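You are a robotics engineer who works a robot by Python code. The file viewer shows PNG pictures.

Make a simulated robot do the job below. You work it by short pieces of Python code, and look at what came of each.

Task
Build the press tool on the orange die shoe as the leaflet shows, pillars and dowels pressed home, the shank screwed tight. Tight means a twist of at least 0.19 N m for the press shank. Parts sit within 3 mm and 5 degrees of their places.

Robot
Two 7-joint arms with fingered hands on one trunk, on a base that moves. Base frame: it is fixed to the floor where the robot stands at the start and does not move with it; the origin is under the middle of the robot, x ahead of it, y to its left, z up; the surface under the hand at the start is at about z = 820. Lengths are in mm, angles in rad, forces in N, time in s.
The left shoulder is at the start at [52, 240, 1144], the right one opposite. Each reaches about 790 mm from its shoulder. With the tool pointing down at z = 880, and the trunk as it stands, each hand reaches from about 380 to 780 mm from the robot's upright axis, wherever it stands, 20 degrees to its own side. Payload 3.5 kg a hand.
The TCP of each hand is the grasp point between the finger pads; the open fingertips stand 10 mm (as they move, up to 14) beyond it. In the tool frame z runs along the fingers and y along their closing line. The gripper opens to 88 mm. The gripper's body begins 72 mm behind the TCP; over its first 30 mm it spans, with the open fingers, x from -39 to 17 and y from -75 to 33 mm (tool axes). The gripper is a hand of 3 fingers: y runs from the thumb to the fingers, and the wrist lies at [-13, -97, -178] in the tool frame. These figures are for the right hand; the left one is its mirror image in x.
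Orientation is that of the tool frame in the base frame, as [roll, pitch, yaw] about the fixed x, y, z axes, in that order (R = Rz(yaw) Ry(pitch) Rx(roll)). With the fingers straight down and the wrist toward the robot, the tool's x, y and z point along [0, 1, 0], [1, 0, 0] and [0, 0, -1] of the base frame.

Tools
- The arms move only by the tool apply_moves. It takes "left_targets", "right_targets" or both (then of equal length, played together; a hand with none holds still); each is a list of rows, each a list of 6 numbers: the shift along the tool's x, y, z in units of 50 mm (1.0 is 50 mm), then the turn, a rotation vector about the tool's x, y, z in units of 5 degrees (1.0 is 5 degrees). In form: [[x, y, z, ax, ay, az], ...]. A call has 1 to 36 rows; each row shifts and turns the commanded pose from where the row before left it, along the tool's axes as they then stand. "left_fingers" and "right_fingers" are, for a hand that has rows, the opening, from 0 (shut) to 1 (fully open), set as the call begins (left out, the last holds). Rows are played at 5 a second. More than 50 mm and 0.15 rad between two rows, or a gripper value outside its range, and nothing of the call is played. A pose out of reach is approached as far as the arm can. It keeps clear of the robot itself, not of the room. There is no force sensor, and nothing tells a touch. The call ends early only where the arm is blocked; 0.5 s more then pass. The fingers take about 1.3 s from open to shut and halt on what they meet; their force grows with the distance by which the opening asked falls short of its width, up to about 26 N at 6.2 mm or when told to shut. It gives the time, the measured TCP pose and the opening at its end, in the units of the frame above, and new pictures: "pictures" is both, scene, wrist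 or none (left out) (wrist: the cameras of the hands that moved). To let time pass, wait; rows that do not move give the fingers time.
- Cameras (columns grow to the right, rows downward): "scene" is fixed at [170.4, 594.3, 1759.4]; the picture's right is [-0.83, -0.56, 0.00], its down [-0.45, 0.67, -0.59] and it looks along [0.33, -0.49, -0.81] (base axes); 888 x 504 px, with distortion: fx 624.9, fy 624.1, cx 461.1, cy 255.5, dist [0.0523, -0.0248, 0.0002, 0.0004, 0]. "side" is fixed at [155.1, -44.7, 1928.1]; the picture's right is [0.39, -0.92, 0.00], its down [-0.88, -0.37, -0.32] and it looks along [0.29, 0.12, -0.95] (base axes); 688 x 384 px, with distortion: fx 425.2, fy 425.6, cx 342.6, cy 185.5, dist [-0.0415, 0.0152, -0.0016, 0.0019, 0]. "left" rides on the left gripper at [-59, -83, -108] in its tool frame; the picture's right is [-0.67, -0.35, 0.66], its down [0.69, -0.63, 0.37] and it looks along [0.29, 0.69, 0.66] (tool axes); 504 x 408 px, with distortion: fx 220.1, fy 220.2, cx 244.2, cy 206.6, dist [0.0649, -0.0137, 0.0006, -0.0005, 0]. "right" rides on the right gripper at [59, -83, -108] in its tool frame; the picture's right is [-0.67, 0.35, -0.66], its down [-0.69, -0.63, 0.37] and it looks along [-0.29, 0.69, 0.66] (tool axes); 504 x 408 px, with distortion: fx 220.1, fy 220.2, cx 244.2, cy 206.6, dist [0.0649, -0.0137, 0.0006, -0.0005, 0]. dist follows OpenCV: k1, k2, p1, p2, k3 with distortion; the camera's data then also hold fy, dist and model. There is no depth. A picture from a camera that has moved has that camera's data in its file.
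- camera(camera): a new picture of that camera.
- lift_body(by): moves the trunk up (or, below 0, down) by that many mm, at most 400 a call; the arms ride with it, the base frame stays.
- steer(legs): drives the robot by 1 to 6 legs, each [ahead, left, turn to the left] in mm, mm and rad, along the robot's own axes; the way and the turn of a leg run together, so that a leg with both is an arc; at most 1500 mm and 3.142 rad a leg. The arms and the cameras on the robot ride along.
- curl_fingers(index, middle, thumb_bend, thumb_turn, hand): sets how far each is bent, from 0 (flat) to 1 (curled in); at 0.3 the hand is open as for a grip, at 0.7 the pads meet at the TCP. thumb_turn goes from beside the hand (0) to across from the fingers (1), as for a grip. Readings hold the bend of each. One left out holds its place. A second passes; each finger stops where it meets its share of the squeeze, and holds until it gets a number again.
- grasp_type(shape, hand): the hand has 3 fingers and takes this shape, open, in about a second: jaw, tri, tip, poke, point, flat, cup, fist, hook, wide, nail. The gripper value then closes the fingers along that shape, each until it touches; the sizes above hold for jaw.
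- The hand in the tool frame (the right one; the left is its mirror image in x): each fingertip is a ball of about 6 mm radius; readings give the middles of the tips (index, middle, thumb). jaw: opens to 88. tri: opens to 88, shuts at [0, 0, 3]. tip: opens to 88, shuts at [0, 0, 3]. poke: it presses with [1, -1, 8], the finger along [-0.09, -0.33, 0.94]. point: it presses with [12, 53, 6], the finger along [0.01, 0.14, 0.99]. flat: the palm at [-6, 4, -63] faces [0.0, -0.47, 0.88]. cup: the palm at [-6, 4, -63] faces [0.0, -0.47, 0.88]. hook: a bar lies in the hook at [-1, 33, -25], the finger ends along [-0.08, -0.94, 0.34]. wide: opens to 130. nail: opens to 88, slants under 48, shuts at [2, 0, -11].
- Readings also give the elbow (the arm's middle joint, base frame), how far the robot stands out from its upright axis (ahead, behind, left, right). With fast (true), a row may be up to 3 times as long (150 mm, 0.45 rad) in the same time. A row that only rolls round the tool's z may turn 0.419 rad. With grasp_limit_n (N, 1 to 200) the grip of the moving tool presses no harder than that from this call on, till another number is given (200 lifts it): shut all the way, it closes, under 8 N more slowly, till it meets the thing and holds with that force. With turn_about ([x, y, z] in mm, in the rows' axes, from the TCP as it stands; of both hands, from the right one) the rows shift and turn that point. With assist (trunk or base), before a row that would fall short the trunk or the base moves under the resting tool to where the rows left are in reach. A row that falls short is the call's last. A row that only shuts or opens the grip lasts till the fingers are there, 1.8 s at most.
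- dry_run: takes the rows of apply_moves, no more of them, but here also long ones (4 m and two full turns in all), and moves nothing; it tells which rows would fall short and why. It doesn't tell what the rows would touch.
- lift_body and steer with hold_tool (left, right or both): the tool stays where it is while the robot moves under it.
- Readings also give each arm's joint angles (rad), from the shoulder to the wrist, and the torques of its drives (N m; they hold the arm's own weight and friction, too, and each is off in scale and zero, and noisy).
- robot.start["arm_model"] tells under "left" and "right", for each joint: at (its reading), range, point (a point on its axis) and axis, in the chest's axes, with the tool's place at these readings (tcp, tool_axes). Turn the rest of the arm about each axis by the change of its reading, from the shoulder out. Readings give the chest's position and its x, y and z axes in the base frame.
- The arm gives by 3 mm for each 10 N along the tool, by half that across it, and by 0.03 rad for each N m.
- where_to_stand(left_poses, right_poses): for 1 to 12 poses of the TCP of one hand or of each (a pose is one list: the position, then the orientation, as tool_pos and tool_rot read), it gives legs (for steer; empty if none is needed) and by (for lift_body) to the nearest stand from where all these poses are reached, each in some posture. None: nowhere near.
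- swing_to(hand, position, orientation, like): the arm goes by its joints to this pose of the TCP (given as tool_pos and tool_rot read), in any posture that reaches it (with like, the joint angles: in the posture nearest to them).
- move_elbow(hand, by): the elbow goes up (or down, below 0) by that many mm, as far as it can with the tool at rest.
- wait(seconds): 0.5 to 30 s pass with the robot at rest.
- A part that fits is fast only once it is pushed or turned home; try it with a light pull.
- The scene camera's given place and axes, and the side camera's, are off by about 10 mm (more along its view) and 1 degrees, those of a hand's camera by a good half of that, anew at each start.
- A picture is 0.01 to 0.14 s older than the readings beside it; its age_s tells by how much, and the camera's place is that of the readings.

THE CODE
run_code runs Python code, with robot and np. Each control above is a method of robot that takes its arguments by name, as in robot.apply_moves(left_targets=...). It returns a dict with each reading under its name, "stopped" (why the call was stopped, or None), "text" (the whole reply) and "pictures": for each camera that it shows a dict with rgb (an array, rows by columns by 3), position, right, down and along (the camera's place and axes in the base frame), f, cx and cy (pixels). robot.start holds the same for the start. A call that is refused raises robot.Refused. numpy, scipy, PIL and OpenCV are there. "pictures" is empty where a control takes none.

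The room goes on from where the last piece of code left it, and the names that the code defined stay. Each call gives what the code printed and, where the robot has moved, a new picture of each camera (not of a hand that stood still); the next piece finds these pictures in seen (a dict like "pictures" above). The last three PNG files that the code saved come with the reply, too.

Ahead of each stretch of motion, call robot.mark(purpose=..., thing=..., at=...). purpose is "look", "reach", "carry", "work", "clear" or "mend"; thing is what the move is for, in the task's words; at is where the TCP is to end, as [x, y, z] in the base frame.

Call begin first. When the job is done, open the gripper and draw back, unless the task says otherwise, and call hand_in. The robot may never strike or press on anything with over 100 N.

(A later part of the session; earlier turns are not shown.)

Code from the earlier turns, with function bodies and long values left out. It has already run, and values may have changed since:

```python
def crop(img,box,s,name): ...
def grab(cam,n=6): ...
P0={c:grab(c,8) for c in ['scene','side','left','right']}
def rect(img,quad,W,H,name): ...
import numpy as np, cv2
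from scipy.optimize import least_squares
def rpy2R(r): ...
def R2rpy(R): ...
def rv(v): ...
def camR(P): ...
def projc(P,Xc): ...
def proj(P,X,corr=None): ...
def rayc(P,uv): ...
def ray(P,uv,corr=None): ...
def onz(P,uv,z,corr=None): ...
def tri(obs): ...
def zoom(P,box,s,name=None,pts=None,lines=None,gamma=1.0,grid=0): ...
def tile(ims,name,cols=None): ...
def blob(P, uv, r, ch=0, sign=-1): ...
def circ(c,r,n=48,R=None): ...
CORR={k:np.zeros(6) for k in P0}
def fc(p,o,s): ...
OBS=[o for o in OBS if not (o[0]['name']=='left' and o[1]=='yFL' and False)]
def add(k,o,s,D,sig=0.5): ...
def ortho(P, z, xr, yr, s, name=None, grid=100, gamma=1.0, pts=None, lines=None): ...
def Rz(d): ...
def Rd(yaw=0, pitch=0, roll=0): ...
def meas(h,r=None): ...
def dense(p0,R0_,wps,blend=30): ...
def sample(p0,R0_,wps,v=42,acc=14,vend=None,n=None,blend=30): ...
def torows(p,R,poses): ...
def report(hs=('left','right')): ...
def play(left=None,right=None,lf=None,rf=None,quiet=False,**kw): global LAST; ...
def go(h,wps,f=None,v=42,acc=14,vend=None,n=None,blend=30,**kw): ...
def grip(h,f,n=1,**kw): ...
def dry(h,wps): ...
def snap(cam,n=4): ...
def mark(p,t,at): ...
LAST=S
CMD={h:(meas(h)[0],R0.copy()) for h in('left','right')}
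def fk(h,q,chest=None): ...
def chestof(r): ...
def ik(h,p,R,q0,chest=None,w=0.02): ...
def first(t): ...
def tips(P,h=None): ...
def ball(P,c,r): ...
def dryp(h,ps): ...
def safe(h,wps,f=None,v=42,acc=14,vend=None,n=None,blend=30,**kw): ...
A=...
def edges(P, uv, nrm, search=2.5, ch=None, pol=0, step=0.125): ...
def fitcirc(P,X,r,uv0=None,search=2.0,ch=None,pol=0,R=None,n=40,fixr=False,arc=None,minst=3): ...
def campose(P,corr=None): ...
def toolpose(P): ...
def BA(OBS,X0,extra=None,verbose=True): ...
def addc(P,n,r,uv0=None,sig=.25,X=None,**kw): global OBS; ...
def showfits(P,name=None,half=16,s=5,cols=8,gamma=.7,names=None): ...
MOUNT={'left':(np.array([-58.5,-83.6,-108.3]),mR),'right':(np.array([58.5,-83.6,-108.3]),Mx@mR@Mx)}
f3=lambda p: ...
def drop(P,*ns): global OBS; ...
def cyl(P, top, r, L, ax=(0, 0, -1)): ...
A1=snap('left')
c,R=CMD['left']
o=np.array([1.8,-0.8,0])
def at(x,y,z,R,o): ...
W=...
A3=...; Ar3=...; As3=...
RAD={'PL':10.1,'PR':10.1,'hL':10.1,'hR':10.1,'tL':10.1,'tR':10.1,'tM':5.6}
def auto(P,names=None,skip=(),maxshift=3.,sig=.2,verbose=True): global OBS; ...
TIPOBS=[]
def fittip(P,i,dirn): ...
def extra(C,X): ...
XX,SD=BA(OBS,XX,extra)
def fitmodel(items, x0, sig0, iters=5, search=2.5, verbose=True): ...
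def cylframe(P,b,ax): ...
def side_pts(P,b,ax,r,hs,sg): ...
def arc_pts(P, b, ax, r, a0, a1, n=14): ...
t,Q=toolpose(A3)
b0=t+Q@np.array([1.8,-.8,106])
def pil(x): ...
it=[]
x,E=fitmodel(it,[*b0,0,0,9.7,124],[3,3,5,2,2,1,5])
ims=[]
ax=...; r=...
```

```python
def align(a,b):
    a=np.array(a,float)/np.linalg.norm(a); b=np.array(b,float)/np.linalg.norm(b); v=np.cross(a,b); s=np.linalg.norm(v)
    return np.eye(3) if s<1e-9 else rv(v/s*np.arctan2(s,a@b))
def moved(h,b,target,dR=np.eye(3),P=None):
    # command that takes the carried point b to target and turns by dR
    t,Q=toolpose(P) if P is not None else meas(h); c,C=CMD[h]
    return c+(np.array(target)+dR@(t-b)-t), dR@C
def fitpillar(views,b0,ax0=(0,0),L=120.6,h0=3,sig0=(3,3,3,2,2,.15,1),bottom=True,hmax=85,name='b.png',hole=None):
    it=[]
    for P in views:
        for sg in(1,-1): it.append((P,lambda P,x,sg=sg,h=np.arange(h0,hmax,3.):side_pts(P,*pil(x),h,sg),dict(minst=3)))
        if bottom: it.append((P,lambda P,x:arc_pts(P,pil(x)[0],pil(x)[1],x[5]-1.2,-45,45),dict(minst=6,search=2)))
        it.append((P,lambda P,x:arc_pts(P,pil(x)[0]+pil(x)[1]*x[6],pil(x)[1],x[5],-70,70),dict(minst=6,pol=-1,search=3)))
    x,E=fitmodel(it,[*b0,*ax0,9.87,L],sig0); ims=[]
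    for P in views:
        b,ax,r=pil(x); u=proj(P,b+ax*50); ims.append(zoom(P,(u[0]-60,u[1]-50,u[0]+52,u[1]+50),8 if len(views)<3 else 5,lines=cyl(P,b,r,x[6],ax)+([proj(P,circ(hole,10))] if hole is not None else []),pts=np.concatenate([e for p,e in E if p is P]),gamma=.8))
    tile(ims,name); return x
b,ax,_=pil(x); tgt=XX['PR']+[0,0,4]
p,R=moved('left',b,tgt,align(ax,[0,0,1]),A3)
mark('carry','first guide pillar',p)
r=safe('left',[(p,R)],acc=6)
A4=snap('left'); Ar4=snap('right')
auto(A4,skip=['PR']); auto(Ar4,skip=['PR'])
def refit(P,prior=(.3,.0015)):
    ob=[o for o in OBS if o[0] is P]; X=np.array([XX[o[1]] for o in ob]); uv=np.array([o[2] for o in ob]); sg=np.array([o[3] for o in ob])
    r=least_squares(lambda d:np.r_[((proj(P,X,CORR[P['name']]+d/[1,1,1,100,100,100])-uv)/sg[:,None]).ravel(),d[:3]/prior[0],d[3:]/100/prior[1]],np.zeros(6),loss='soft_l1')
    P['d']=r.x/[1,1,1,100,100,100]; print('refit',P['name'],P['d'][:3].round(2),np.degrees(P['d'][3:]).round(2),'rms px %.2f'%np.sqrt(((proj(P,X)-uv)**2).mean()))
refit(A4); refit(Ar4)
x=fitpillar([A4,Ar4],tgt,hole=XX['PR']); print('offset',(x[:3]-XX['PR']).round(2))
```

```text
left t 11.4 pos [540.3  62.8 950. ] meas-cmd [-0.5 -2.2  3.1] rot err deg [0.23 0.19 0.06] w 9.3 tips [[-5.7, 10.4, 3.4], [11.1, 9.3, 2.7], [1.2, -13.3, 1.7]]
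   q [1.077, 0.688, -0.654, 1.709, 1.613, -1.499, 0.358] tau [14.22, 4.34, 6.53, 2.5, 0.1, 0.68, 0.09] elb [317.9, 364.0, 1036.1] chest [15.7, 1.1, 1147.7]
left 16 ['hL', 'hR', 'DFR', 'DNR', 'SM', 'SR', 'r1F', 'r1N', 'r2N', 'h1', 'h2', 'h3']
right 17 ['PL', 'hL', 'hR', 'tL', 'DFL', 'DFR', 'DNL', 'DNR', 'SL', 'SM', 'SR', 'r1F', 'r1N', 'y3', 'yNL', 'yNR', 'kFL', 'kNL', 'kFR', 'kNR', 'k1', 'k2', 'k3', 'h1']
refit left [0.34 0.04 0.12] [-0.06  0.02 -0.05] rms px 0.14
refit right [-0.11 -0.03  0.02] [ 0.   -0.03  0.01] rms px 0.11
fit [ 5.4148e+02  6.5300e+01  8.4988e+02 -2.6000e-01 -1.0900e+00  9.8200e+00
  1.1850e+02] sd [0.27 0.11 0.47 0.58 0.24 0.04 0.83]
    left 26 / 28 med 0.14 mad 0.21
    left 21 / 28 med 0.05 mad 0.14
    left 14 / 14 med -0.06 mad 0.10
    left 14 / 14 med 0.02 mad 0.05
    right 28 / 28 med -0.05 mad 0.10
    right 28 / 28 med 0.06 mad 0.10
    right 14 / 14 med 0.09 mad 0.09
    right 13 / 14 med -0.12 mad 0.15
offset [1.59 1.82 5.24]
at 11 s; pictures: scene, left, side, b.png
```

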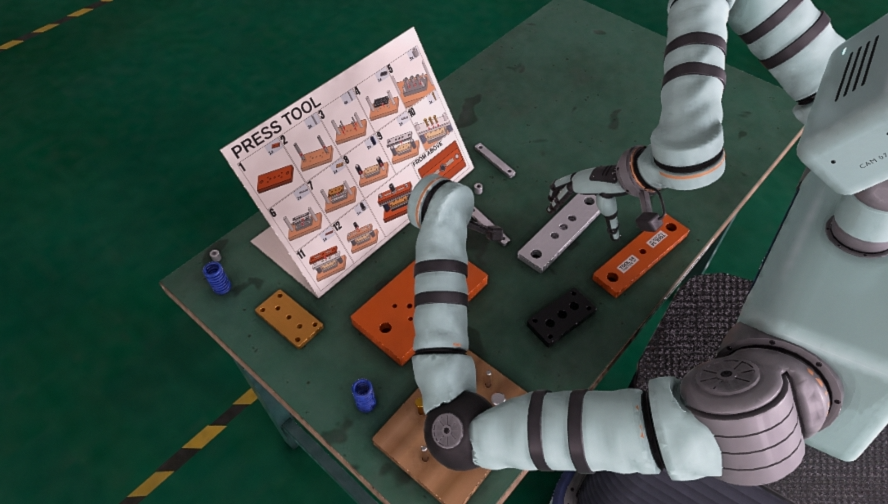

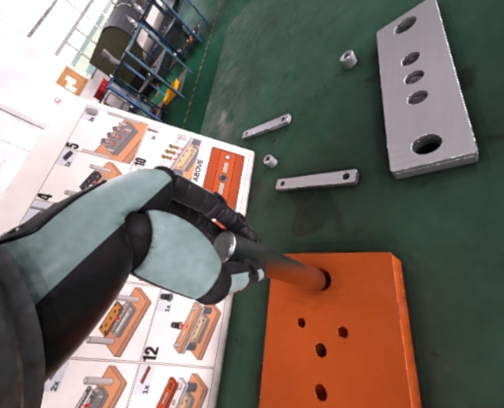

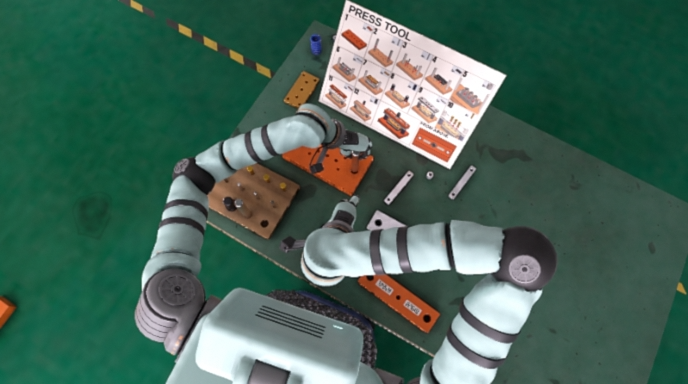

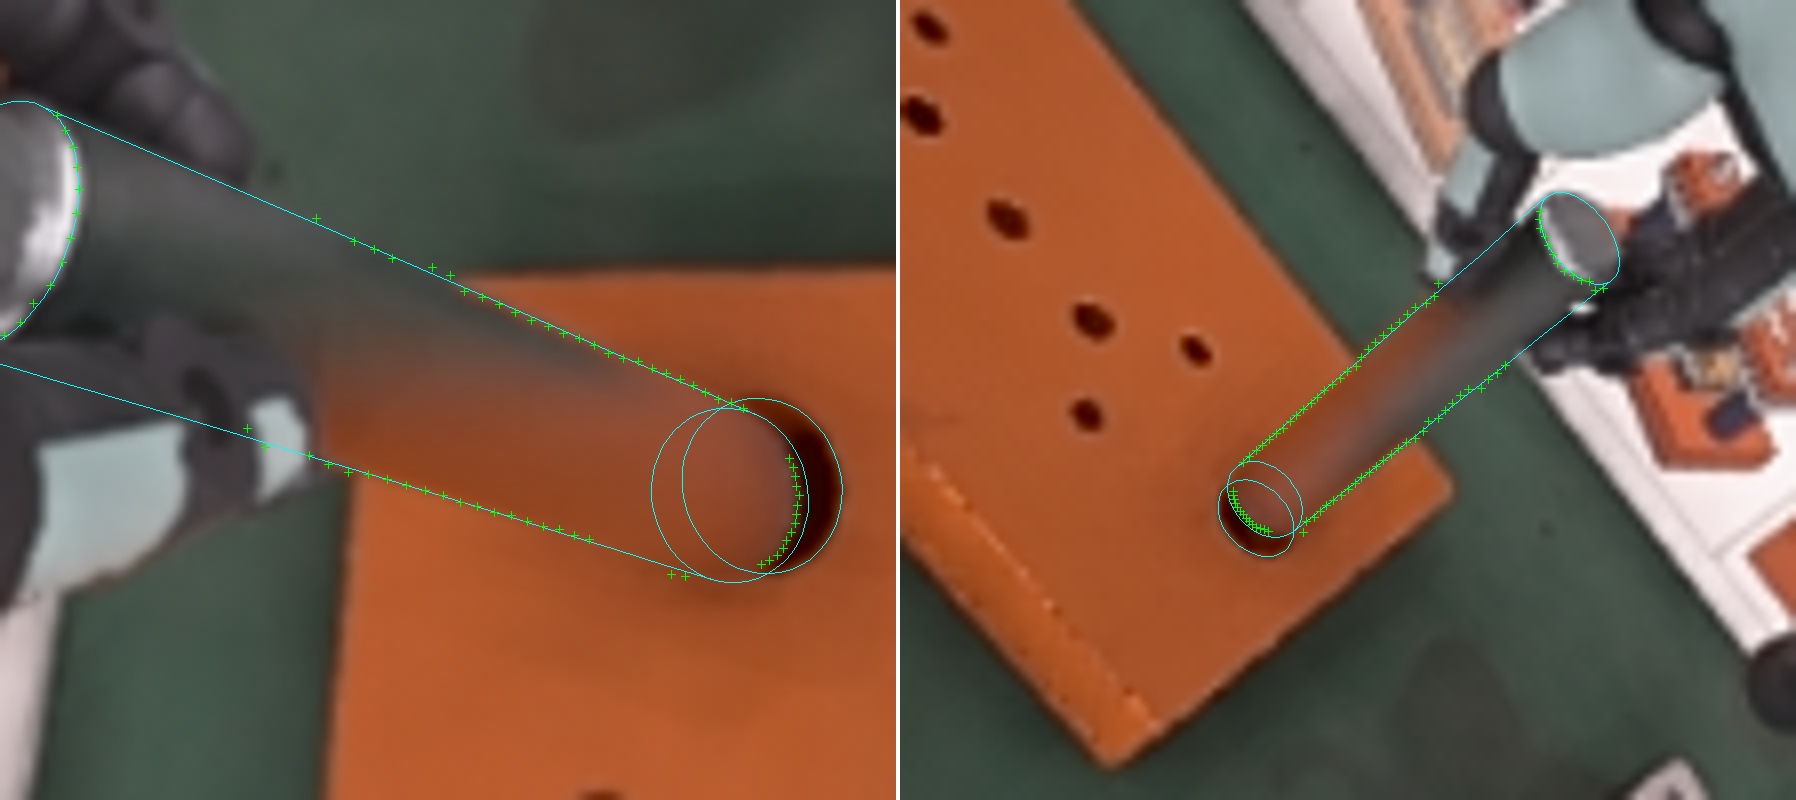

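```python
np.set_printoptions(suppress=True,linewidth=160)
b,ax,_=pil(x); dR=align(ax*[.5,.7,1],[0,0,1])
p1_,R=moved('left',b,XX['PR']+[0,0,2.5],dR,A4); p2_=p1_+[0,0,-7.5]
mark('carry','first guide pillar',p2_)
r=play(left=[(p1_,R),(p1_,R),(p1_+[0,0,-2.5],R),(p1_+[0,0,-5],R),(p2_,R)])
A5=snap('left'); Ar5=snap('right')
auto(A5,skip=['PR']); auto(Ar5,skip=['PR']); refit(A5); refit(Ar5)
x=fitpillar([A5,Ar5],XX['PR']+[0,0,-5],hole=XX['PR'],bottom=False,h0=8,L=120,sig0=(3,3,5,2,2,.1,.1)); print('offset',(x[:3]-XX['PR']).round(2))
```

```text
left t 12.7 pos [539.6  62.7 937.6] meas-cmd [ 0.2 -1.2  0.9] rot err deg [ 0.19  0.04 -0.07] w 9.3 tips [[-5.7, 10.4, 3.4], [11.1, 9.3, 2.7], [1.2, -13.3, 1.7]]
   q [1.049, 0.682, -0.656, 1.712, 1.587, -1.475, 0.339] tau [14.39, 3.6, 6.47, 2.8, 0.08, 0.73, 0.06] elb [315.4, 363.9, 1025.1] chest [15.6, 1.2, 1147.7]
left 18 ['hL', 'hR', 'DFR', 'DNR', 'SR', 'r1F', 'r1N', 'r2N', 'h1', 'h2', 'h3']
right 19 ['PL', 'hL', 'hR', 'tL', 'DFL', 'DFR', 'DNL', 'DNR', 'SL', 'SM', 'SR', 'r1F', 'r1N', 'y3', 'yNL', 'yNR', 'kFL', 'kNL', 'kFR', 'kNR', 'k1', 'k2', 'k3', 'h1']
refit left [-0.38  0.16 -0.61] [-0.03 -0.05 -0.  ] rms px 0.14
refit right [-0.12 -0.05  0.06] [-0.   -0.03  0.01] rms px 0.08
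fit [539.33  63.56 837.95   0.27   0.45   9.78 120.  ] sd [0.51 0.19 0.67 0.84 0.32 0.04 0.1 ]
    left 25 / 26 med 0.13 mad 0.22
    left 22 / 26 med 0.08 mad 0.14
    left 14 / 14 med 0.01 mad 0.16
    right 26 / 26 med 0.01 mad 0.05
    right 26 / 26 med -0.09 mad 0.09
    right 14 / 14 med -0.05 mad 0.18
offset [-0.56  0.07 -6.7 ]
at 13 s; pictures: scene, left, side, b.png
```

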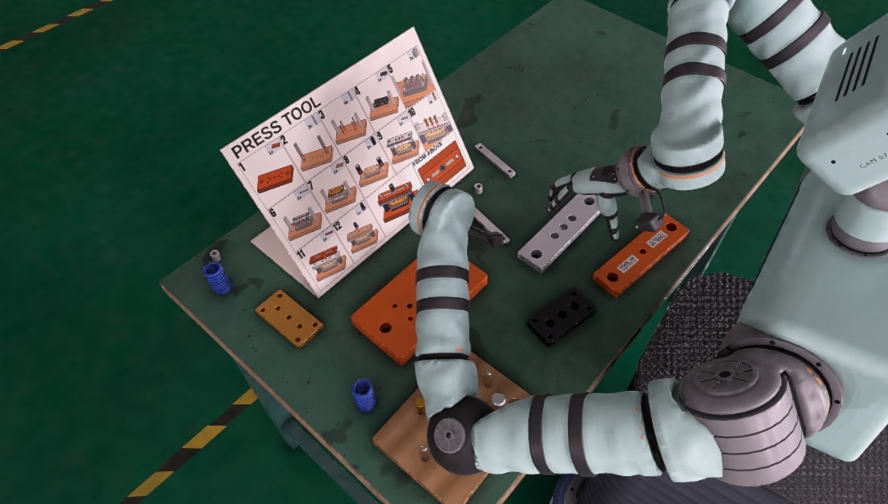

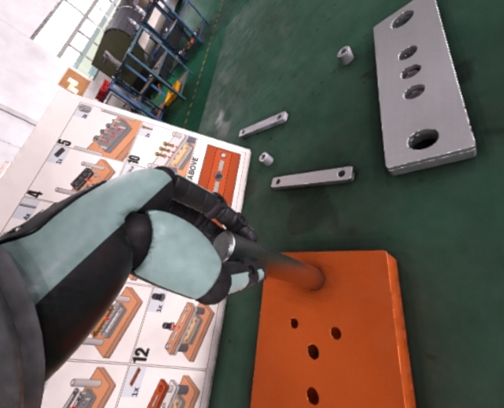

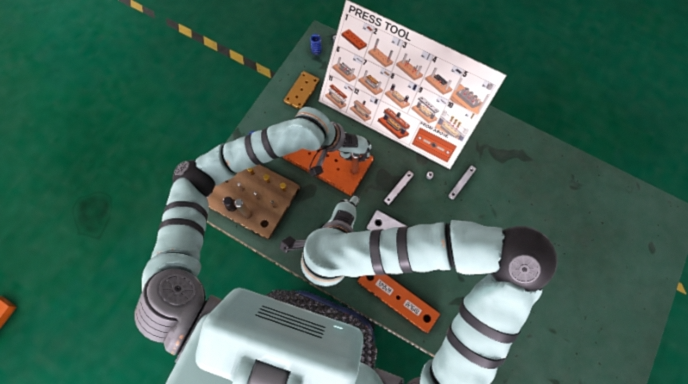

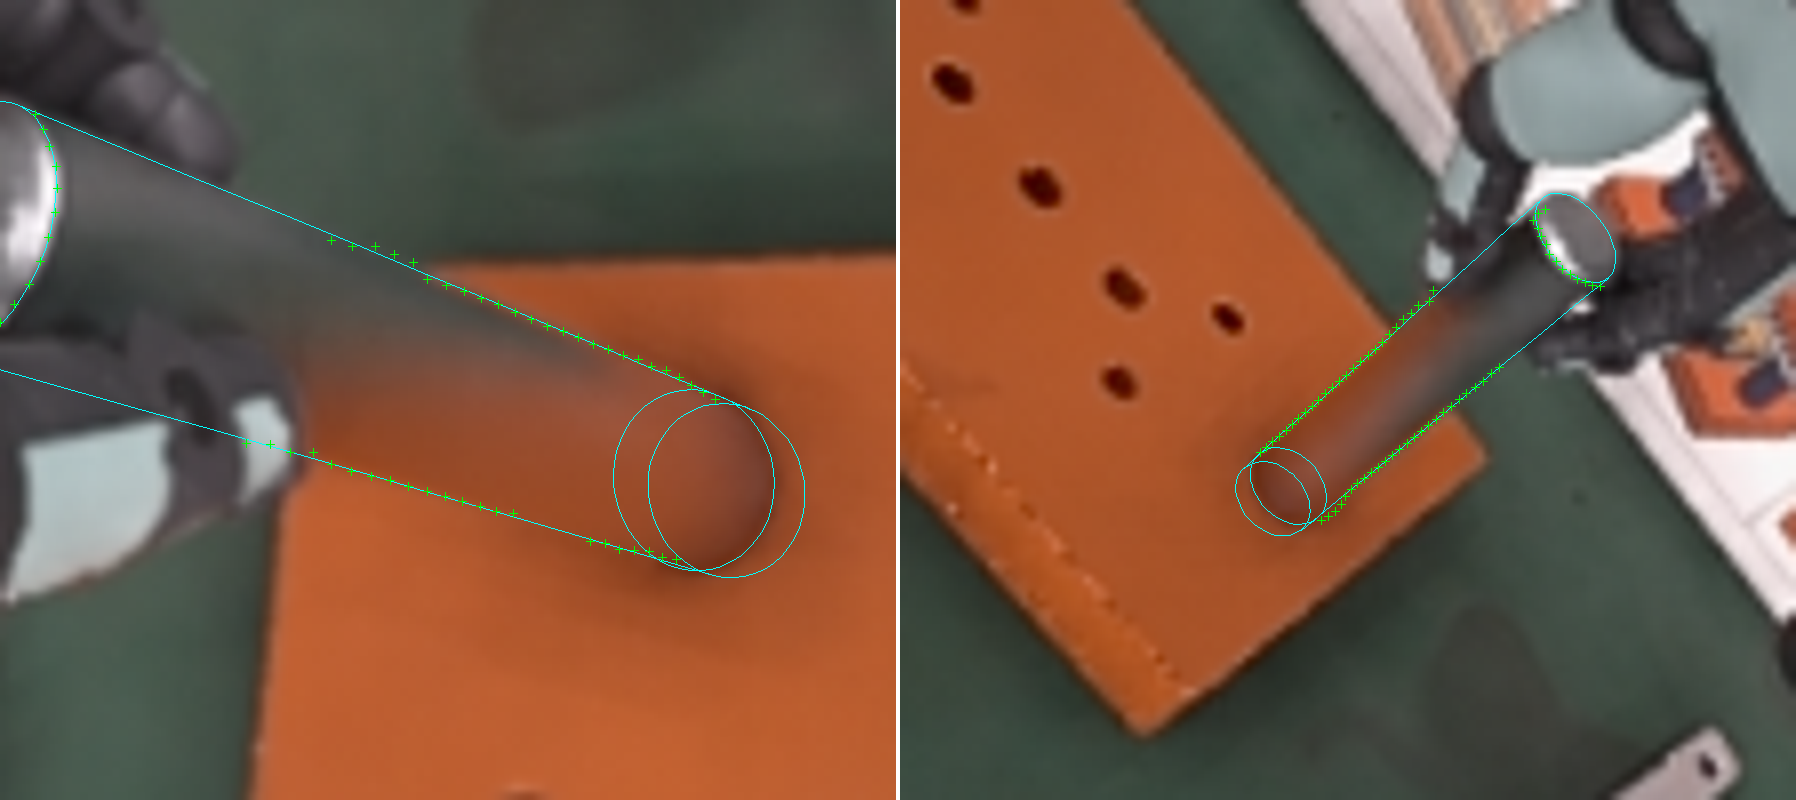

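```python
def topz(views,xy,z0,r=9.85,search=3,verbose=False):
    it=[(P,lambda P,x:arc_pts(P,np.array([x[1],x[2],x[0]]),(0,0,1),r,-60,60),dict(minst=6,pol=-1,search=search)) for P in views]
    x,E=fitmodel(it,[z0,*xy],[5,.3,.3],verbose=verbose); return x[0]
def down(h,d,step=3.,**kw):
    c,R=CMD[h]; n=max(1,int(np.ceil(abs(d)/step))); return play(**{h:[(c-[0,0,d*(i+1)/n],R) for i in range(n)]},**kw)
dz=topz([A5,Ar5],XX['PR'][:2],958)-toolpose(A5)[0][2]; print('top above TCP',dz)
mark('work','first guide pillar',CMD['left'][0]-[0,0,22])
for d in (12,6):
    down('left',d); Pl=snap('left',2); Pr=snap('right',2); z=toolpose(Pl)[0][2]
    print('  tcp z %.1f top L %.1f top R %.1f'%(z,topz([Pl],XX['PR'][:2],z+dz),topz([Pr],XX['PR'][:2],z+dz)))
    if meas('left')[0][2]-CMD['left'][0][2]>6: break
```

```text
top above TCP 19.281931103274474
left t 13.9 pos [538.2  61.9 927.3] meas-cmd [-1.2 -2.   2.6] rot err deg [0.06 0.03 0.04] w 9.3 tips [[-5.7, 10.4, 3.4], [11.1, 8.1, 2.6], [1.2, -13.3, 1.7]]
   q [1.028, 0.674, -0.66, 1.705, 1.564, -1.456, 0.321] tau [13.38, 3.46, 5.38, 1.99, 0.09, 0.37, 0.02] elb [315.0, 366.4, 1021.1] chest [15.5, -0.1, 1148.4]
  tcp z 927.3 top L 946.0 top R 948.3
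left t 14.5 pos [539.3  63.6 926.3] meas-cmd [-0.1 -0.3  7.6] rot err deg [ 0.08 -0.35 -0.08] w 9.3 tips [[-5.7, 10.4, 3.4], [10.7, 9.4, 3.1], [1.2, -13.3, 1.7]]
   q [1.023, 0.672, -0.66, 1.703, 1.557, -1.447, 0.312] tau [7.65, 3.87, 1.26, 1.02, 0.36, -0.67, -0.01] elb [310.2, 367.4, 1017.0] chest [15.4, -0.1, 1148.0]
  tcp z 926.1 top L 946.8 top R 947.4
at 15 s; pictures: scene, left, side
```

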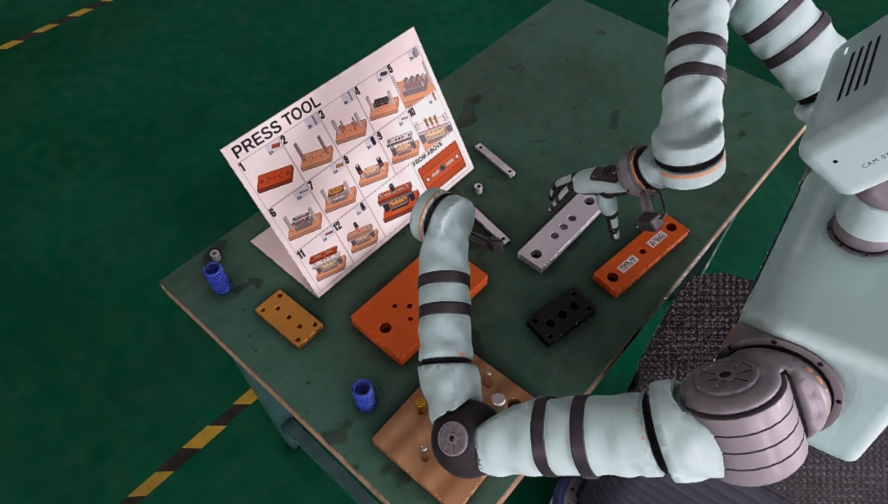

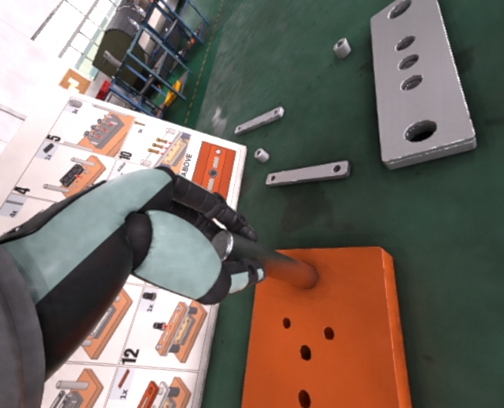

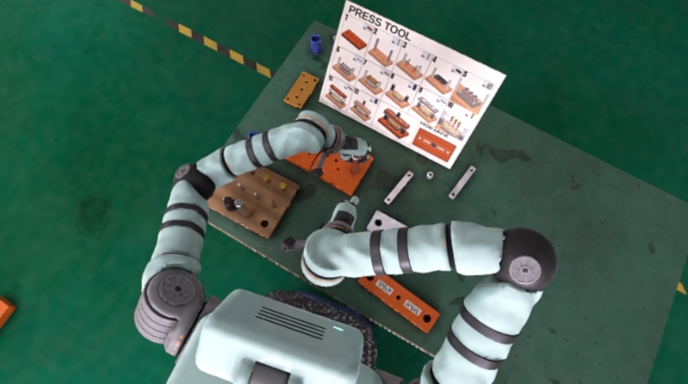

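```python
def force(h,r,r0):
    p,R,pts,axs=fk(h,r[h+'_joint angles'],chestof(r)); J=np.cross(axs,(p-pts)/1000.)
    dt=np.array(r[h+'_joint torques'])-np.array(r0[h+'_joint torques']); w=1/np.array([.5,.5,.4,.3,.1,.1,.05])
    return np.linalg.lstsq(-J*w[:,None],dt*w,rcond=None)[0].round(1)
REF=A5['read']; print('force on hand',force('left',LAST,REF))
Pl0,Pr0=Pl,Pr
down('left',6,2); Pl=snap('left',4); Pr=snap('right',4); z=toolpose(Pl)[0][2]
print('force on hand',force('left',LAST,REF))
for P in(Pl0,Pr0,Pl,Pr): auto(P,skip=['PR'],verbose=False); refit(P)
for a,b in((Pl0,Pr0),(Pl,Pr)):
    z=toolpose(a)[0][2]; print('  tcp z %.1f top L %.1f top R %.1f'%(z,topz([a],XX['PR'][:2],947),topz([b],XX['PR'][:2],947)))
u=proj(Pr,[*XX['PR'][:2],947])
tile([zoom(P,(200,210,290,300),5,gamma=.8) for P in(A5,Pl0,Pl)]+[zoom(P,(u[0]-22,u[1]-22,u[0]+23,u[1]+23),10,gamma=.8,lines=[proj(P,circ([*XX['PR'][:2],947],9.85))]) for P in(Ar5,Pr0,Pr)],'a.png',3)
```

```text
force on hand [ 3.7 -1.6 12.6]
left t 15.3 pos [539.3  63.  923.3] meas-cmd [-0.1 -0.9 10.6] rot err deg [ 0.01 -0.46  0.03] w 10.2 tips [[-5.7, 10.4, 3.4], [11.2, 8.6, 3.0], [1.2, -13.3, 1.7]]
   q [1.019, 0.668, -0.66, 1.696, 1.55, -1.44, 0.304] tau [2.35, 2.46, -2.79, -1.28, 0.26, -1.5, -0.11] elb [309.6, 365.8, 1018.5] chest [13.3, 0.9, 1148.4]
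force on hand [ 2.6  0.6 25.1]
refit left [ 0.08 -0.45  0.53] [ 0.07 -0.   -0.06] rms px 0.11
refit right [ 0.05  0.14 -0.18] [-0.07 -0.05 -0.03] rms px 0.12
refit left [-0.07 -0.16 -0.58] [ 0.08  0.02 -0.05] rms px 0.12
refit right [-0.05  0.06  0.04] [-0.04 -0.05 -0.01] rms px 0.12
  tcp z 925.9 top L 946.7 top R 946.6
  tcp z 925.0 top L 946.7 top R 946.9
at 15 s; pictures: scene, side, a.png
```

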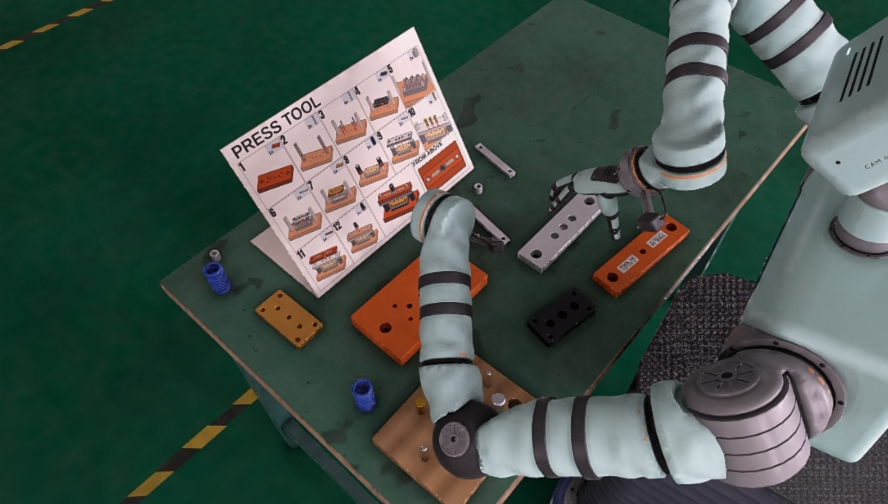

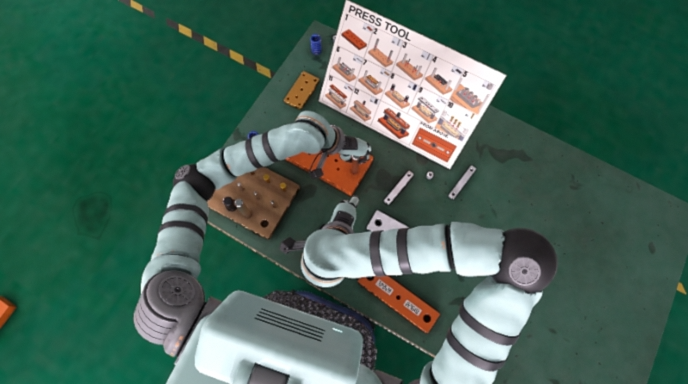

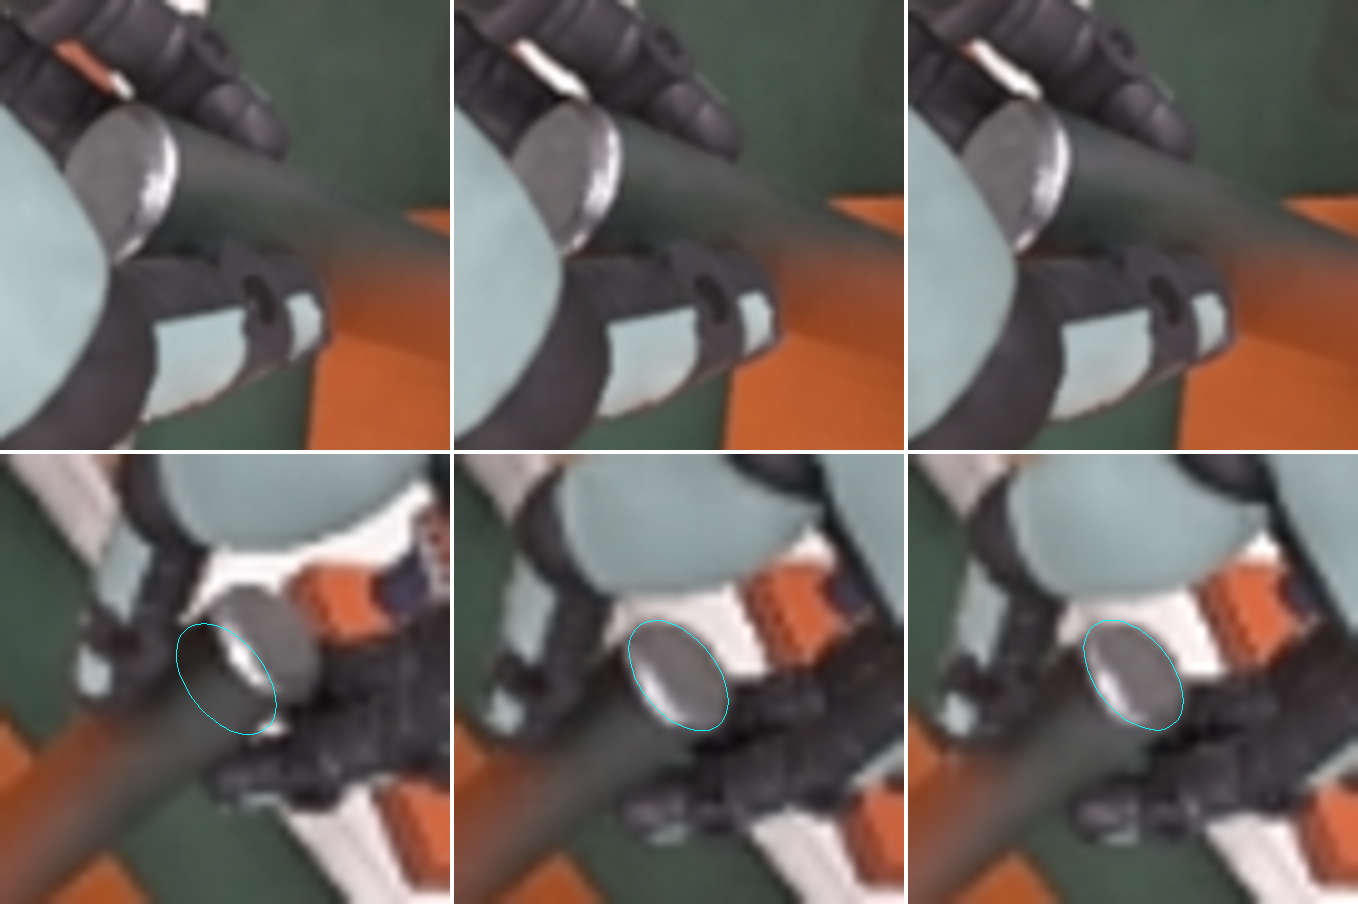

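```python
def chk(h,xy,z0,other='right',r=9.85,skip=('PR','PL')):
    Pl=snap(h,3); Pr=snap(other,3); out=[]
    for P in(Pl,Pr):
        auto(P,skip=skip,verbose=False)
        if sum(o[0] is P for o in OBS)>=3: refit(P)
        out.append(topz([P],xy,z0,r))
    print('  tcp z %.1f top %.1f %.1f'%(toolpose(Pl)[0][2],*out),'force',force(h,LAST,REF)); return Pl,Pr
down('left',5,2); Pl,Pr=chk('left',XX['PR'][:2],946)
lag=meas('left')[0][2]-CMD['left'][0][2]
down('left',-(lag+2.5),5); Pl2,Pr2=chk('left',XX['PR'][:2],947)
tile([zoom(P,(200,210,290,300),5,gamma=.8) for P in(Pl,Pl2)]+[zoom(P,(u[0]-22,u[1]-22,u[0]+23,u[1]+23),10,gamma=.8,lines=[proj(P,circ([*XX['PR'][:2],947],9.85))]) for P in(Pr,Pr2)],'a.png',4)
```

```text
left t 16.2 pos [539.9  63.  922.9] meas-cmd [ 0.5 -0.9 15.2] rot err deg [-0.15 -0.62  0.14] w 10.4 tips [[-5.7, 10.4, 3.4], [11.2, 8.6, 3.0], [1.9, -13.4, 1.1]]
   q [1.018, 0.665, -0.661, 1.691, 1.541, -1.433, 0.298] tau [-0.07, 1.48, -5.22, -2.15, 0.31, -1.83, -0.12] elb [311.7, 362.7, 1016.4] chest [11.8, 1.3, 1148.9]
refit left [-0.26 -0.29 -0.12] [ 0.13 -0.02 -0.05] rms px 0.10
refit right [-0.11 -0.12 -0.15] [ 0.02 -0.09 -0.01] rms px 0.10
  tcp z 923.5 top 947.0 946.9 force [ 2.2  2.3 31.4]
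left t 17.2 pos [538.8  62.4 925.8] meas-cmd [-0.6 -1.5  0.4] rot err deg [ 0.2  -0.09  0.21] w 9.6 tips [[-5.7, 10.4, 3.4], [10.6, 9.2, 2.9], [1.9, -13.4, 1.1]]
   q [1.018, 0.661, -0.649, 1.707, 1.552, -1.468, 0.325] tau [14.98, 1.42, 5.61, 3.13, 0.6, 1.12, 0.15] elb [311.9, 362.5, 1014.5] chest [17.2, 0.7, 1148.1]
refit left [-0.06 -0.1   0.08] [0.04 0.   0.02] rms px 0.15
refit right [ 0.46  0.72 -0.77] [-0.    0.03 -0.06] rms px 0.14
  tcp z 926.0 top 947.3 947.1 force [0.7 3.5 1.2]
at 17 s; pictures: scene, side, a.png
```

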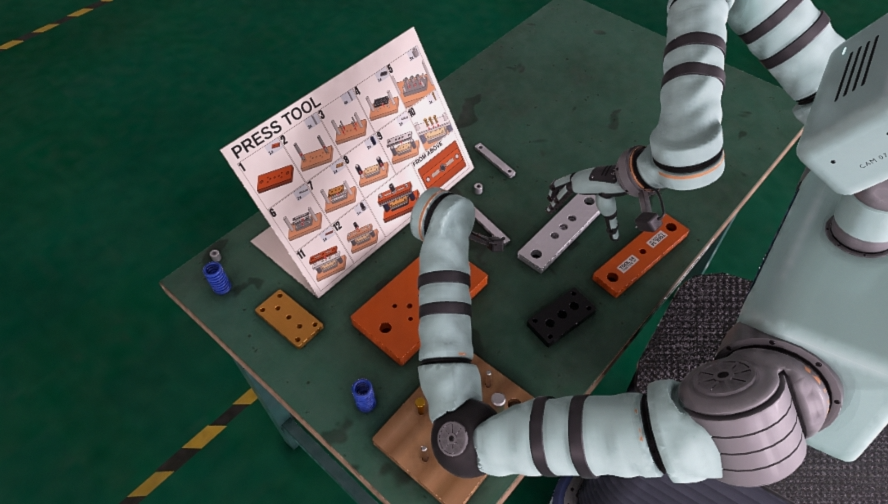

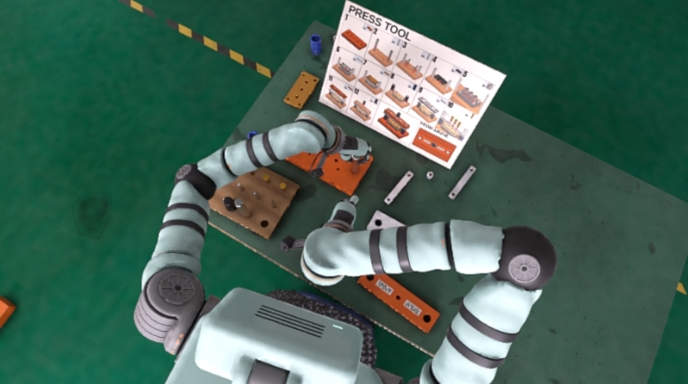

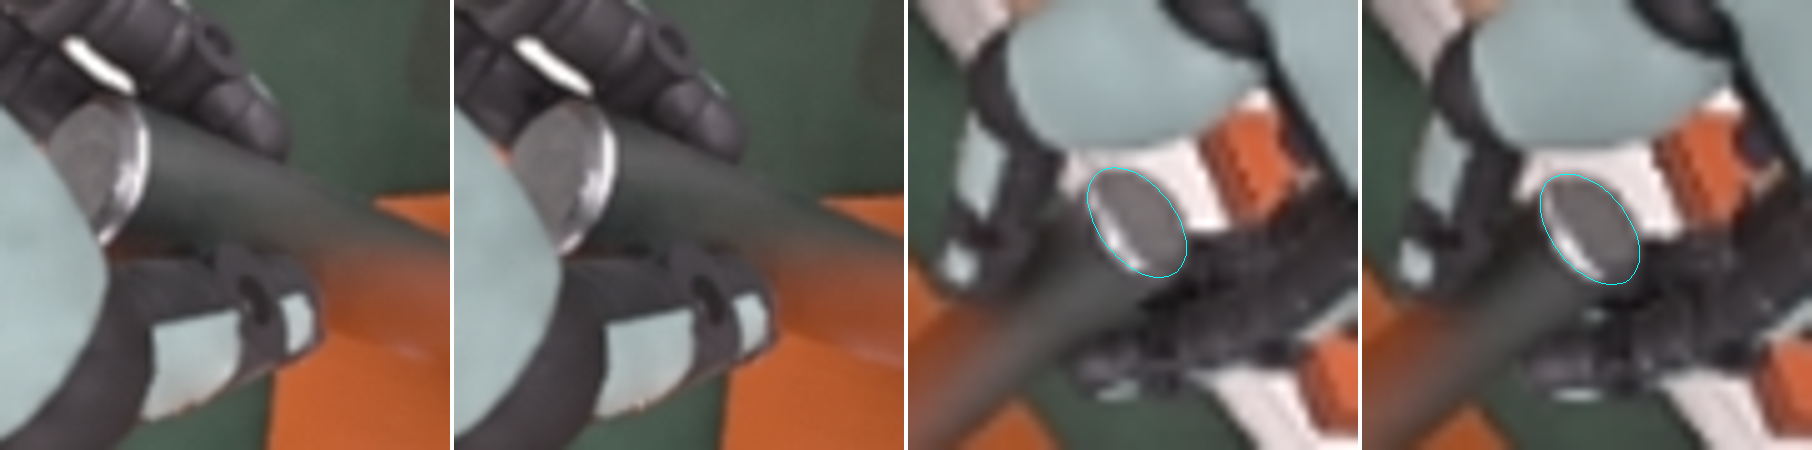

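```python
down('left',-4.5,2.5); Pl2,Pr2=chk('left',XX['PR'][:2],948)
```

```text
left t 17.8 pos [539.2  61.6 927.7] meas-cmd [-0.2 -2.3 -2.2] rot err deg [ 0.34  0.13 -0.07] w 8.8 tips [[-5.7, 10.4, 3.4], [10.6, 9.2, 2.9], [1.9, -13.4, 1.1]]
   q [1.021, 0.663, -0.649, 1.707, 1.557, -1.471, 0.325] tau [19.74, 3.5, 9.6, 4.99, 0.54, 1.83, 0.17] elb [307.6, 362.4, 1015.5] chest [17.6, 1.3, 1148.1]
refit left [-0.07  0.01  0.01] [-0.01 -0.05 -0.08] rms px 0.17
refit right [ 0.49  0.73 -0.8 ] [-0.    0.01 -0.07] rms px 0.13
  tcp z 926.9 top 947.5 947.2 force [  1.1   0.8 -10.7]
at 18 s; pictures: scene, side
```

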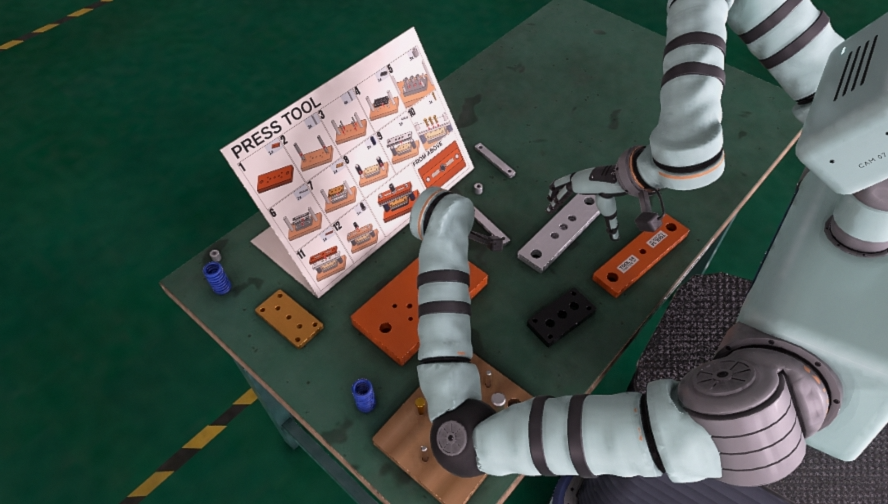

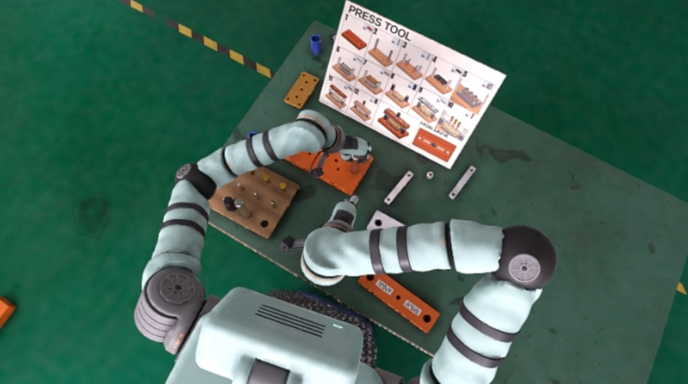

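```python
def path(h,W,pre=0,**k): return [CMD[h]]*pre+sample(*CMD[h],W,**k)
def run(h,ps,f=None,check=True,**kw):
    if check:
        t=dryp(h,ps)
        if not t.startswith('every'): print('NOT PLAYED:',t); return None
    while len(ps)>36:
        r=play(**{h:ps[:36],h[0]+'f':f},**kw); ps=ps[36:]; f=None
        if r['stopped']: return r
    return play(**{h:ps,h[0]+'f':f},**kw)
c,R=CMD['left']; o=np.array([1.8,-0.3,0]); R2=Rd(-66); g=at(*XX['p2'][:2],927,R2,o)
mark('clear','first guide pillar',c+[0,0,50])
r=run('left',path('left',[(c+[0,0,50],R)],pre=1,vend=20),f=0.52)
mark('reach','second guide pillar',g)
r=run('left',path('left',[(np.array([g[0],g[1],988]),R2,28),(g,R2)],vend=9))
if r:
    B1=snap('left'); auto(B1,skip=['PR']); refit(B1); t,Q=toolpose(B1); print('pillar in tool',(Q.T@(XX['p2']-t)).round(1))
    zoom(B1,(190,170,370,350),5,'a.png',lines=cyl(B1,XX['p2']-[0,0,1.5],9.85,112)+[ball(B1,c,6) for c in tips(B1)],gamma=.8)
```

```text
left t 20.2 pos [537.5  62.1 980.7] meas-cmd [-1.9 -1.8  0.8] rot err deg [ 0.2  -0.09  0.04] w 44.9 tips [[-4.7, 28.1, 3.1], [8.7, 29.1, 3.7], [0.6, -30.2, 1.3]]
   q [1.126, 0.709, -0.639, 1.73, 1.67, -1.545, 0.41] tau [13.61, 4.21, 5.57, 1.51, 0.17, 0.4, 0.02] elb [326.4, 368.1, 1052.2] chest [15.2, 1.0, 1149.4]
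left t 23.0 pos [319.7 271.3 929.5] meas-cmd [-1.1 -3.7  2.5] rot err deg [-0.05  0.04 -0.11] w 44.9 tips [[-4.7, 28.1, 3.1], [8.7, 29.1, 3.7], [0.6, -30.2, 1.3]]
   q [-0.033, 1.243, 0.19, 2.388, 2.037, -1.442, -0.033] tau [4.68, 7.9, 4.82, 0.97, 0.19, 0.43, 0.09] elb [60.7, 527.5, 1049.7] chest [15.5, 1.8, 1147.2]
left 32 ['hL', 'tL', 'tM', 'SR', 'kFL', 'kNL', 'kFR', 'kNR', 'k1', 'k2', 'k3', 'h1', 'h2', 'h3']
refit left [ 0.16 -0.11  0.15] [-0.06  0.01 -0.03] rms px 0.22
pillar in tool [  4.5  -2.5 -19.4]
at 23 s; pictures: scene, left, side, a.png
```

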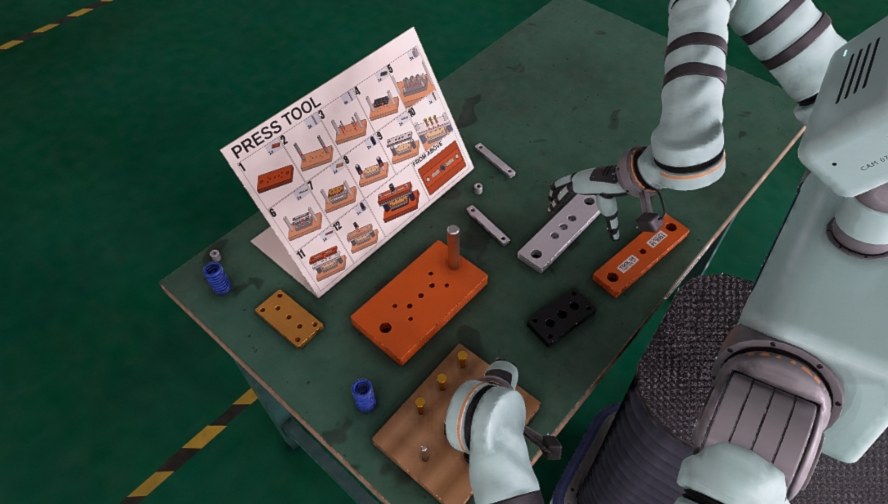

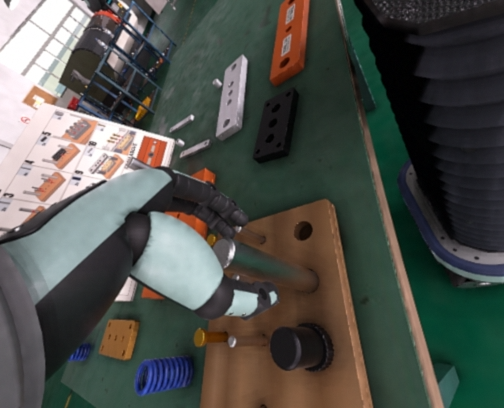

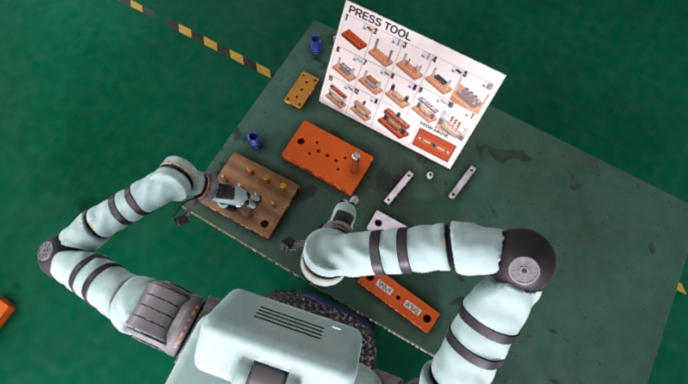

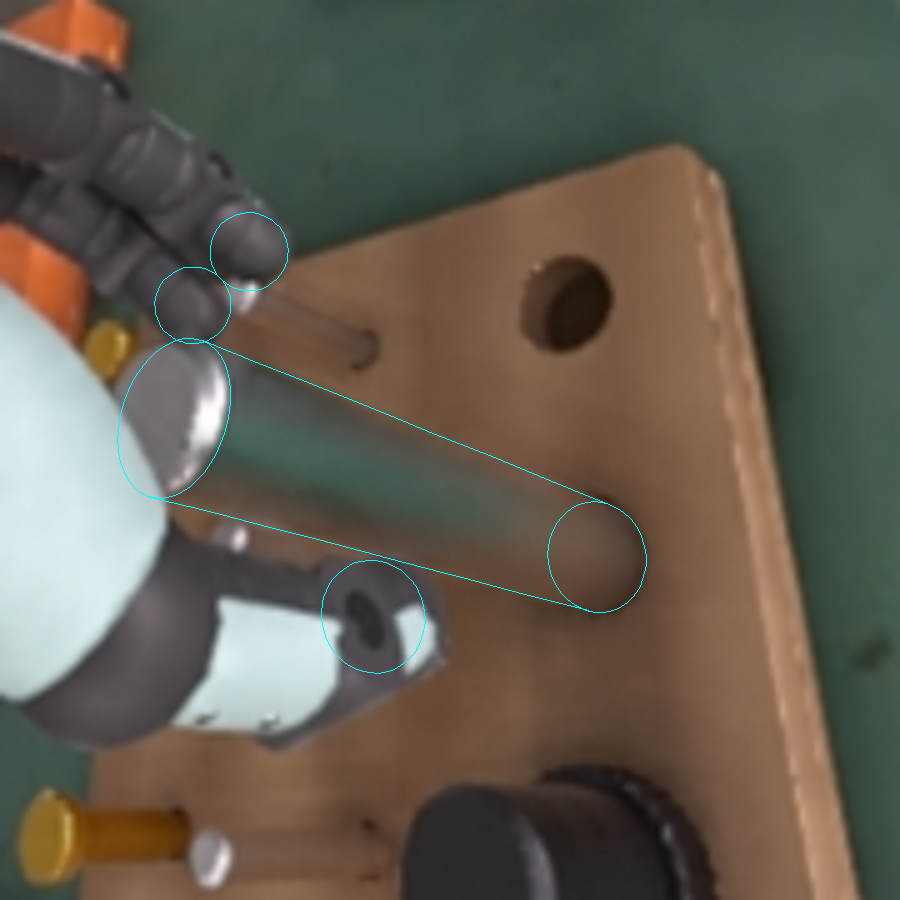

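```python
def resync(h,k=.6,P=None):
    t=(toolpose(P) if P is not None else meas(h))[0]; CMD[h]=(CMD[h][0]+k*(t-CMD[h][0]),CMD[h][1])
resync('left',1,B1); R2=CMD['left'][1]
g=at(*XX['p2'][:2],928,R2,np.array([1.8,-.3,0]))
r=play(left=[(g,R2)]*6,lf=0)
B2=snap('left'); auto(B2,skip=['PR'],verbose=False); refit(B2); t,Q=toolpose(B2); print('pillar in tool',(Q.T@(XX['p2']-t)).round(1))
if 7<LAST['left_gripper_width']<16:
    R3=Rd(-60); o=np.array([1.8,-.5,0]); e=at(*XX['PL'][:2],960,R3,o)
    mark('carry','second guide pillar',e)
    r=run('left',path('left',[(g+[0,0,75],R2,30),(np.array([e[0],e[1],1003]),R3,35),(e,R3)],acc=9))
    if r:
        B3=snap('left'); Br3=snap('right')
        for P in(B3,Br3): auto(P,skip=['PR','PL']); refit(P)
        t,Q=toolpose(B3); x=fitpillar([B3,Br3],t+Q@np.array([0,-2,101]),hole=XX['PL'],L=120,sig0=(4,4,3,3,3,.1,.7)); print('offset',(x[:3]-XX['PL']).round(2))
```

```text
left t 24.6 pos [322.4 276.7 927.4] meas-cmd [ 1.6  1.7 -0.6] rot err deg [-0.01 -0.07  0.01] w 13.0 tips [[-6.1, 11.3, 4.1], [9.0, 9.2, 4.8], [0.0, -16.7, 3.3]]
   q [-0.038, 1.241, 0.197, 2.374, 2.044, -1.445, -0.051] tau [4.11, 8.47, 4.68, 0.84, 0.25, 0.27, 0.06] elb [59.0, 527.4, 1047.1] chest [15.6, 1.6, 1147.2]
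refit left [ 0.23 -0.68 -0.04] [ 0.07  0.02 -0.07] rms px 0.22
pillar in tool [  0.9   0.  -21.1]
left t 27.6 pos [563.  233.3 960.7] meas-cmd [0.9 2.8 0.7] rot err deg [ 0.17  0.23 -0.26] w 8.7 tips [[-5.1, 9.8, 3.1], [11.4, 9.3, 2.5], [0.1, -12.5, 1.7]]
   q [0.972, 0.972, -0.482, 1.541, 1.979, -1.58, -0.023] tau [13.89, 7.53, 6.79, 2.19, 0.37, 0.73, 0.03] elb [273.9, 445.1, 1060.5] chest [17.6, 1.1, 1147.7]
left 34 ['hL', 'DFL', 'DFR', 'DNL', 'DNR', 'SL', 'SM', 'SR', 'r1N', 'y1', 'y2', 'y3', 'yFL', 'yFR', 'yNL', 'yNR']
refit left [-0.14  0.09  0.08] [-0.11 -0.06 -0.2 ] rms px 0.14
right 35 ['hL', 'hR', 'tL', 'DFL', 'DFR', 'DNL', 'DNR', 'SL', 'SM', 'SR', 'r1F', 'r1N', 'yNL', 'kFL', 'kNL', 'kFR', 'kNR', 'k1', 'k2', 'k3', 'h1']
refit right [-0.1   0.16  0.15] [-0.09 -0.05 -0.05] rms px 0.10
fit [561.21 236.2  860.01   3.82  -1.24   9.88 121.2 ] sd [0.17 0.07 0.3  0.29 0.12 0.04 0.44]
    left 28 / 28 med 0.06 mad 0.33
    left 28 / 28 med -0.08 mad 0.14
    left 14 / 14 med -0.36 mad 0.36
    left 13 / 14 med -0.02 mad 0.05
    right 28 / 28 med -0.06 mad 0.24
    right 28 / 28 med 0.13 mad 0.21
    right 14 / 14 med 0.28 mad 0.28
    right 14 / 14 med 0.09 mad 0.19
offset [-2.17  4.4  15.35]
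at 28 s; pictures: scene, left, side, b.png
```

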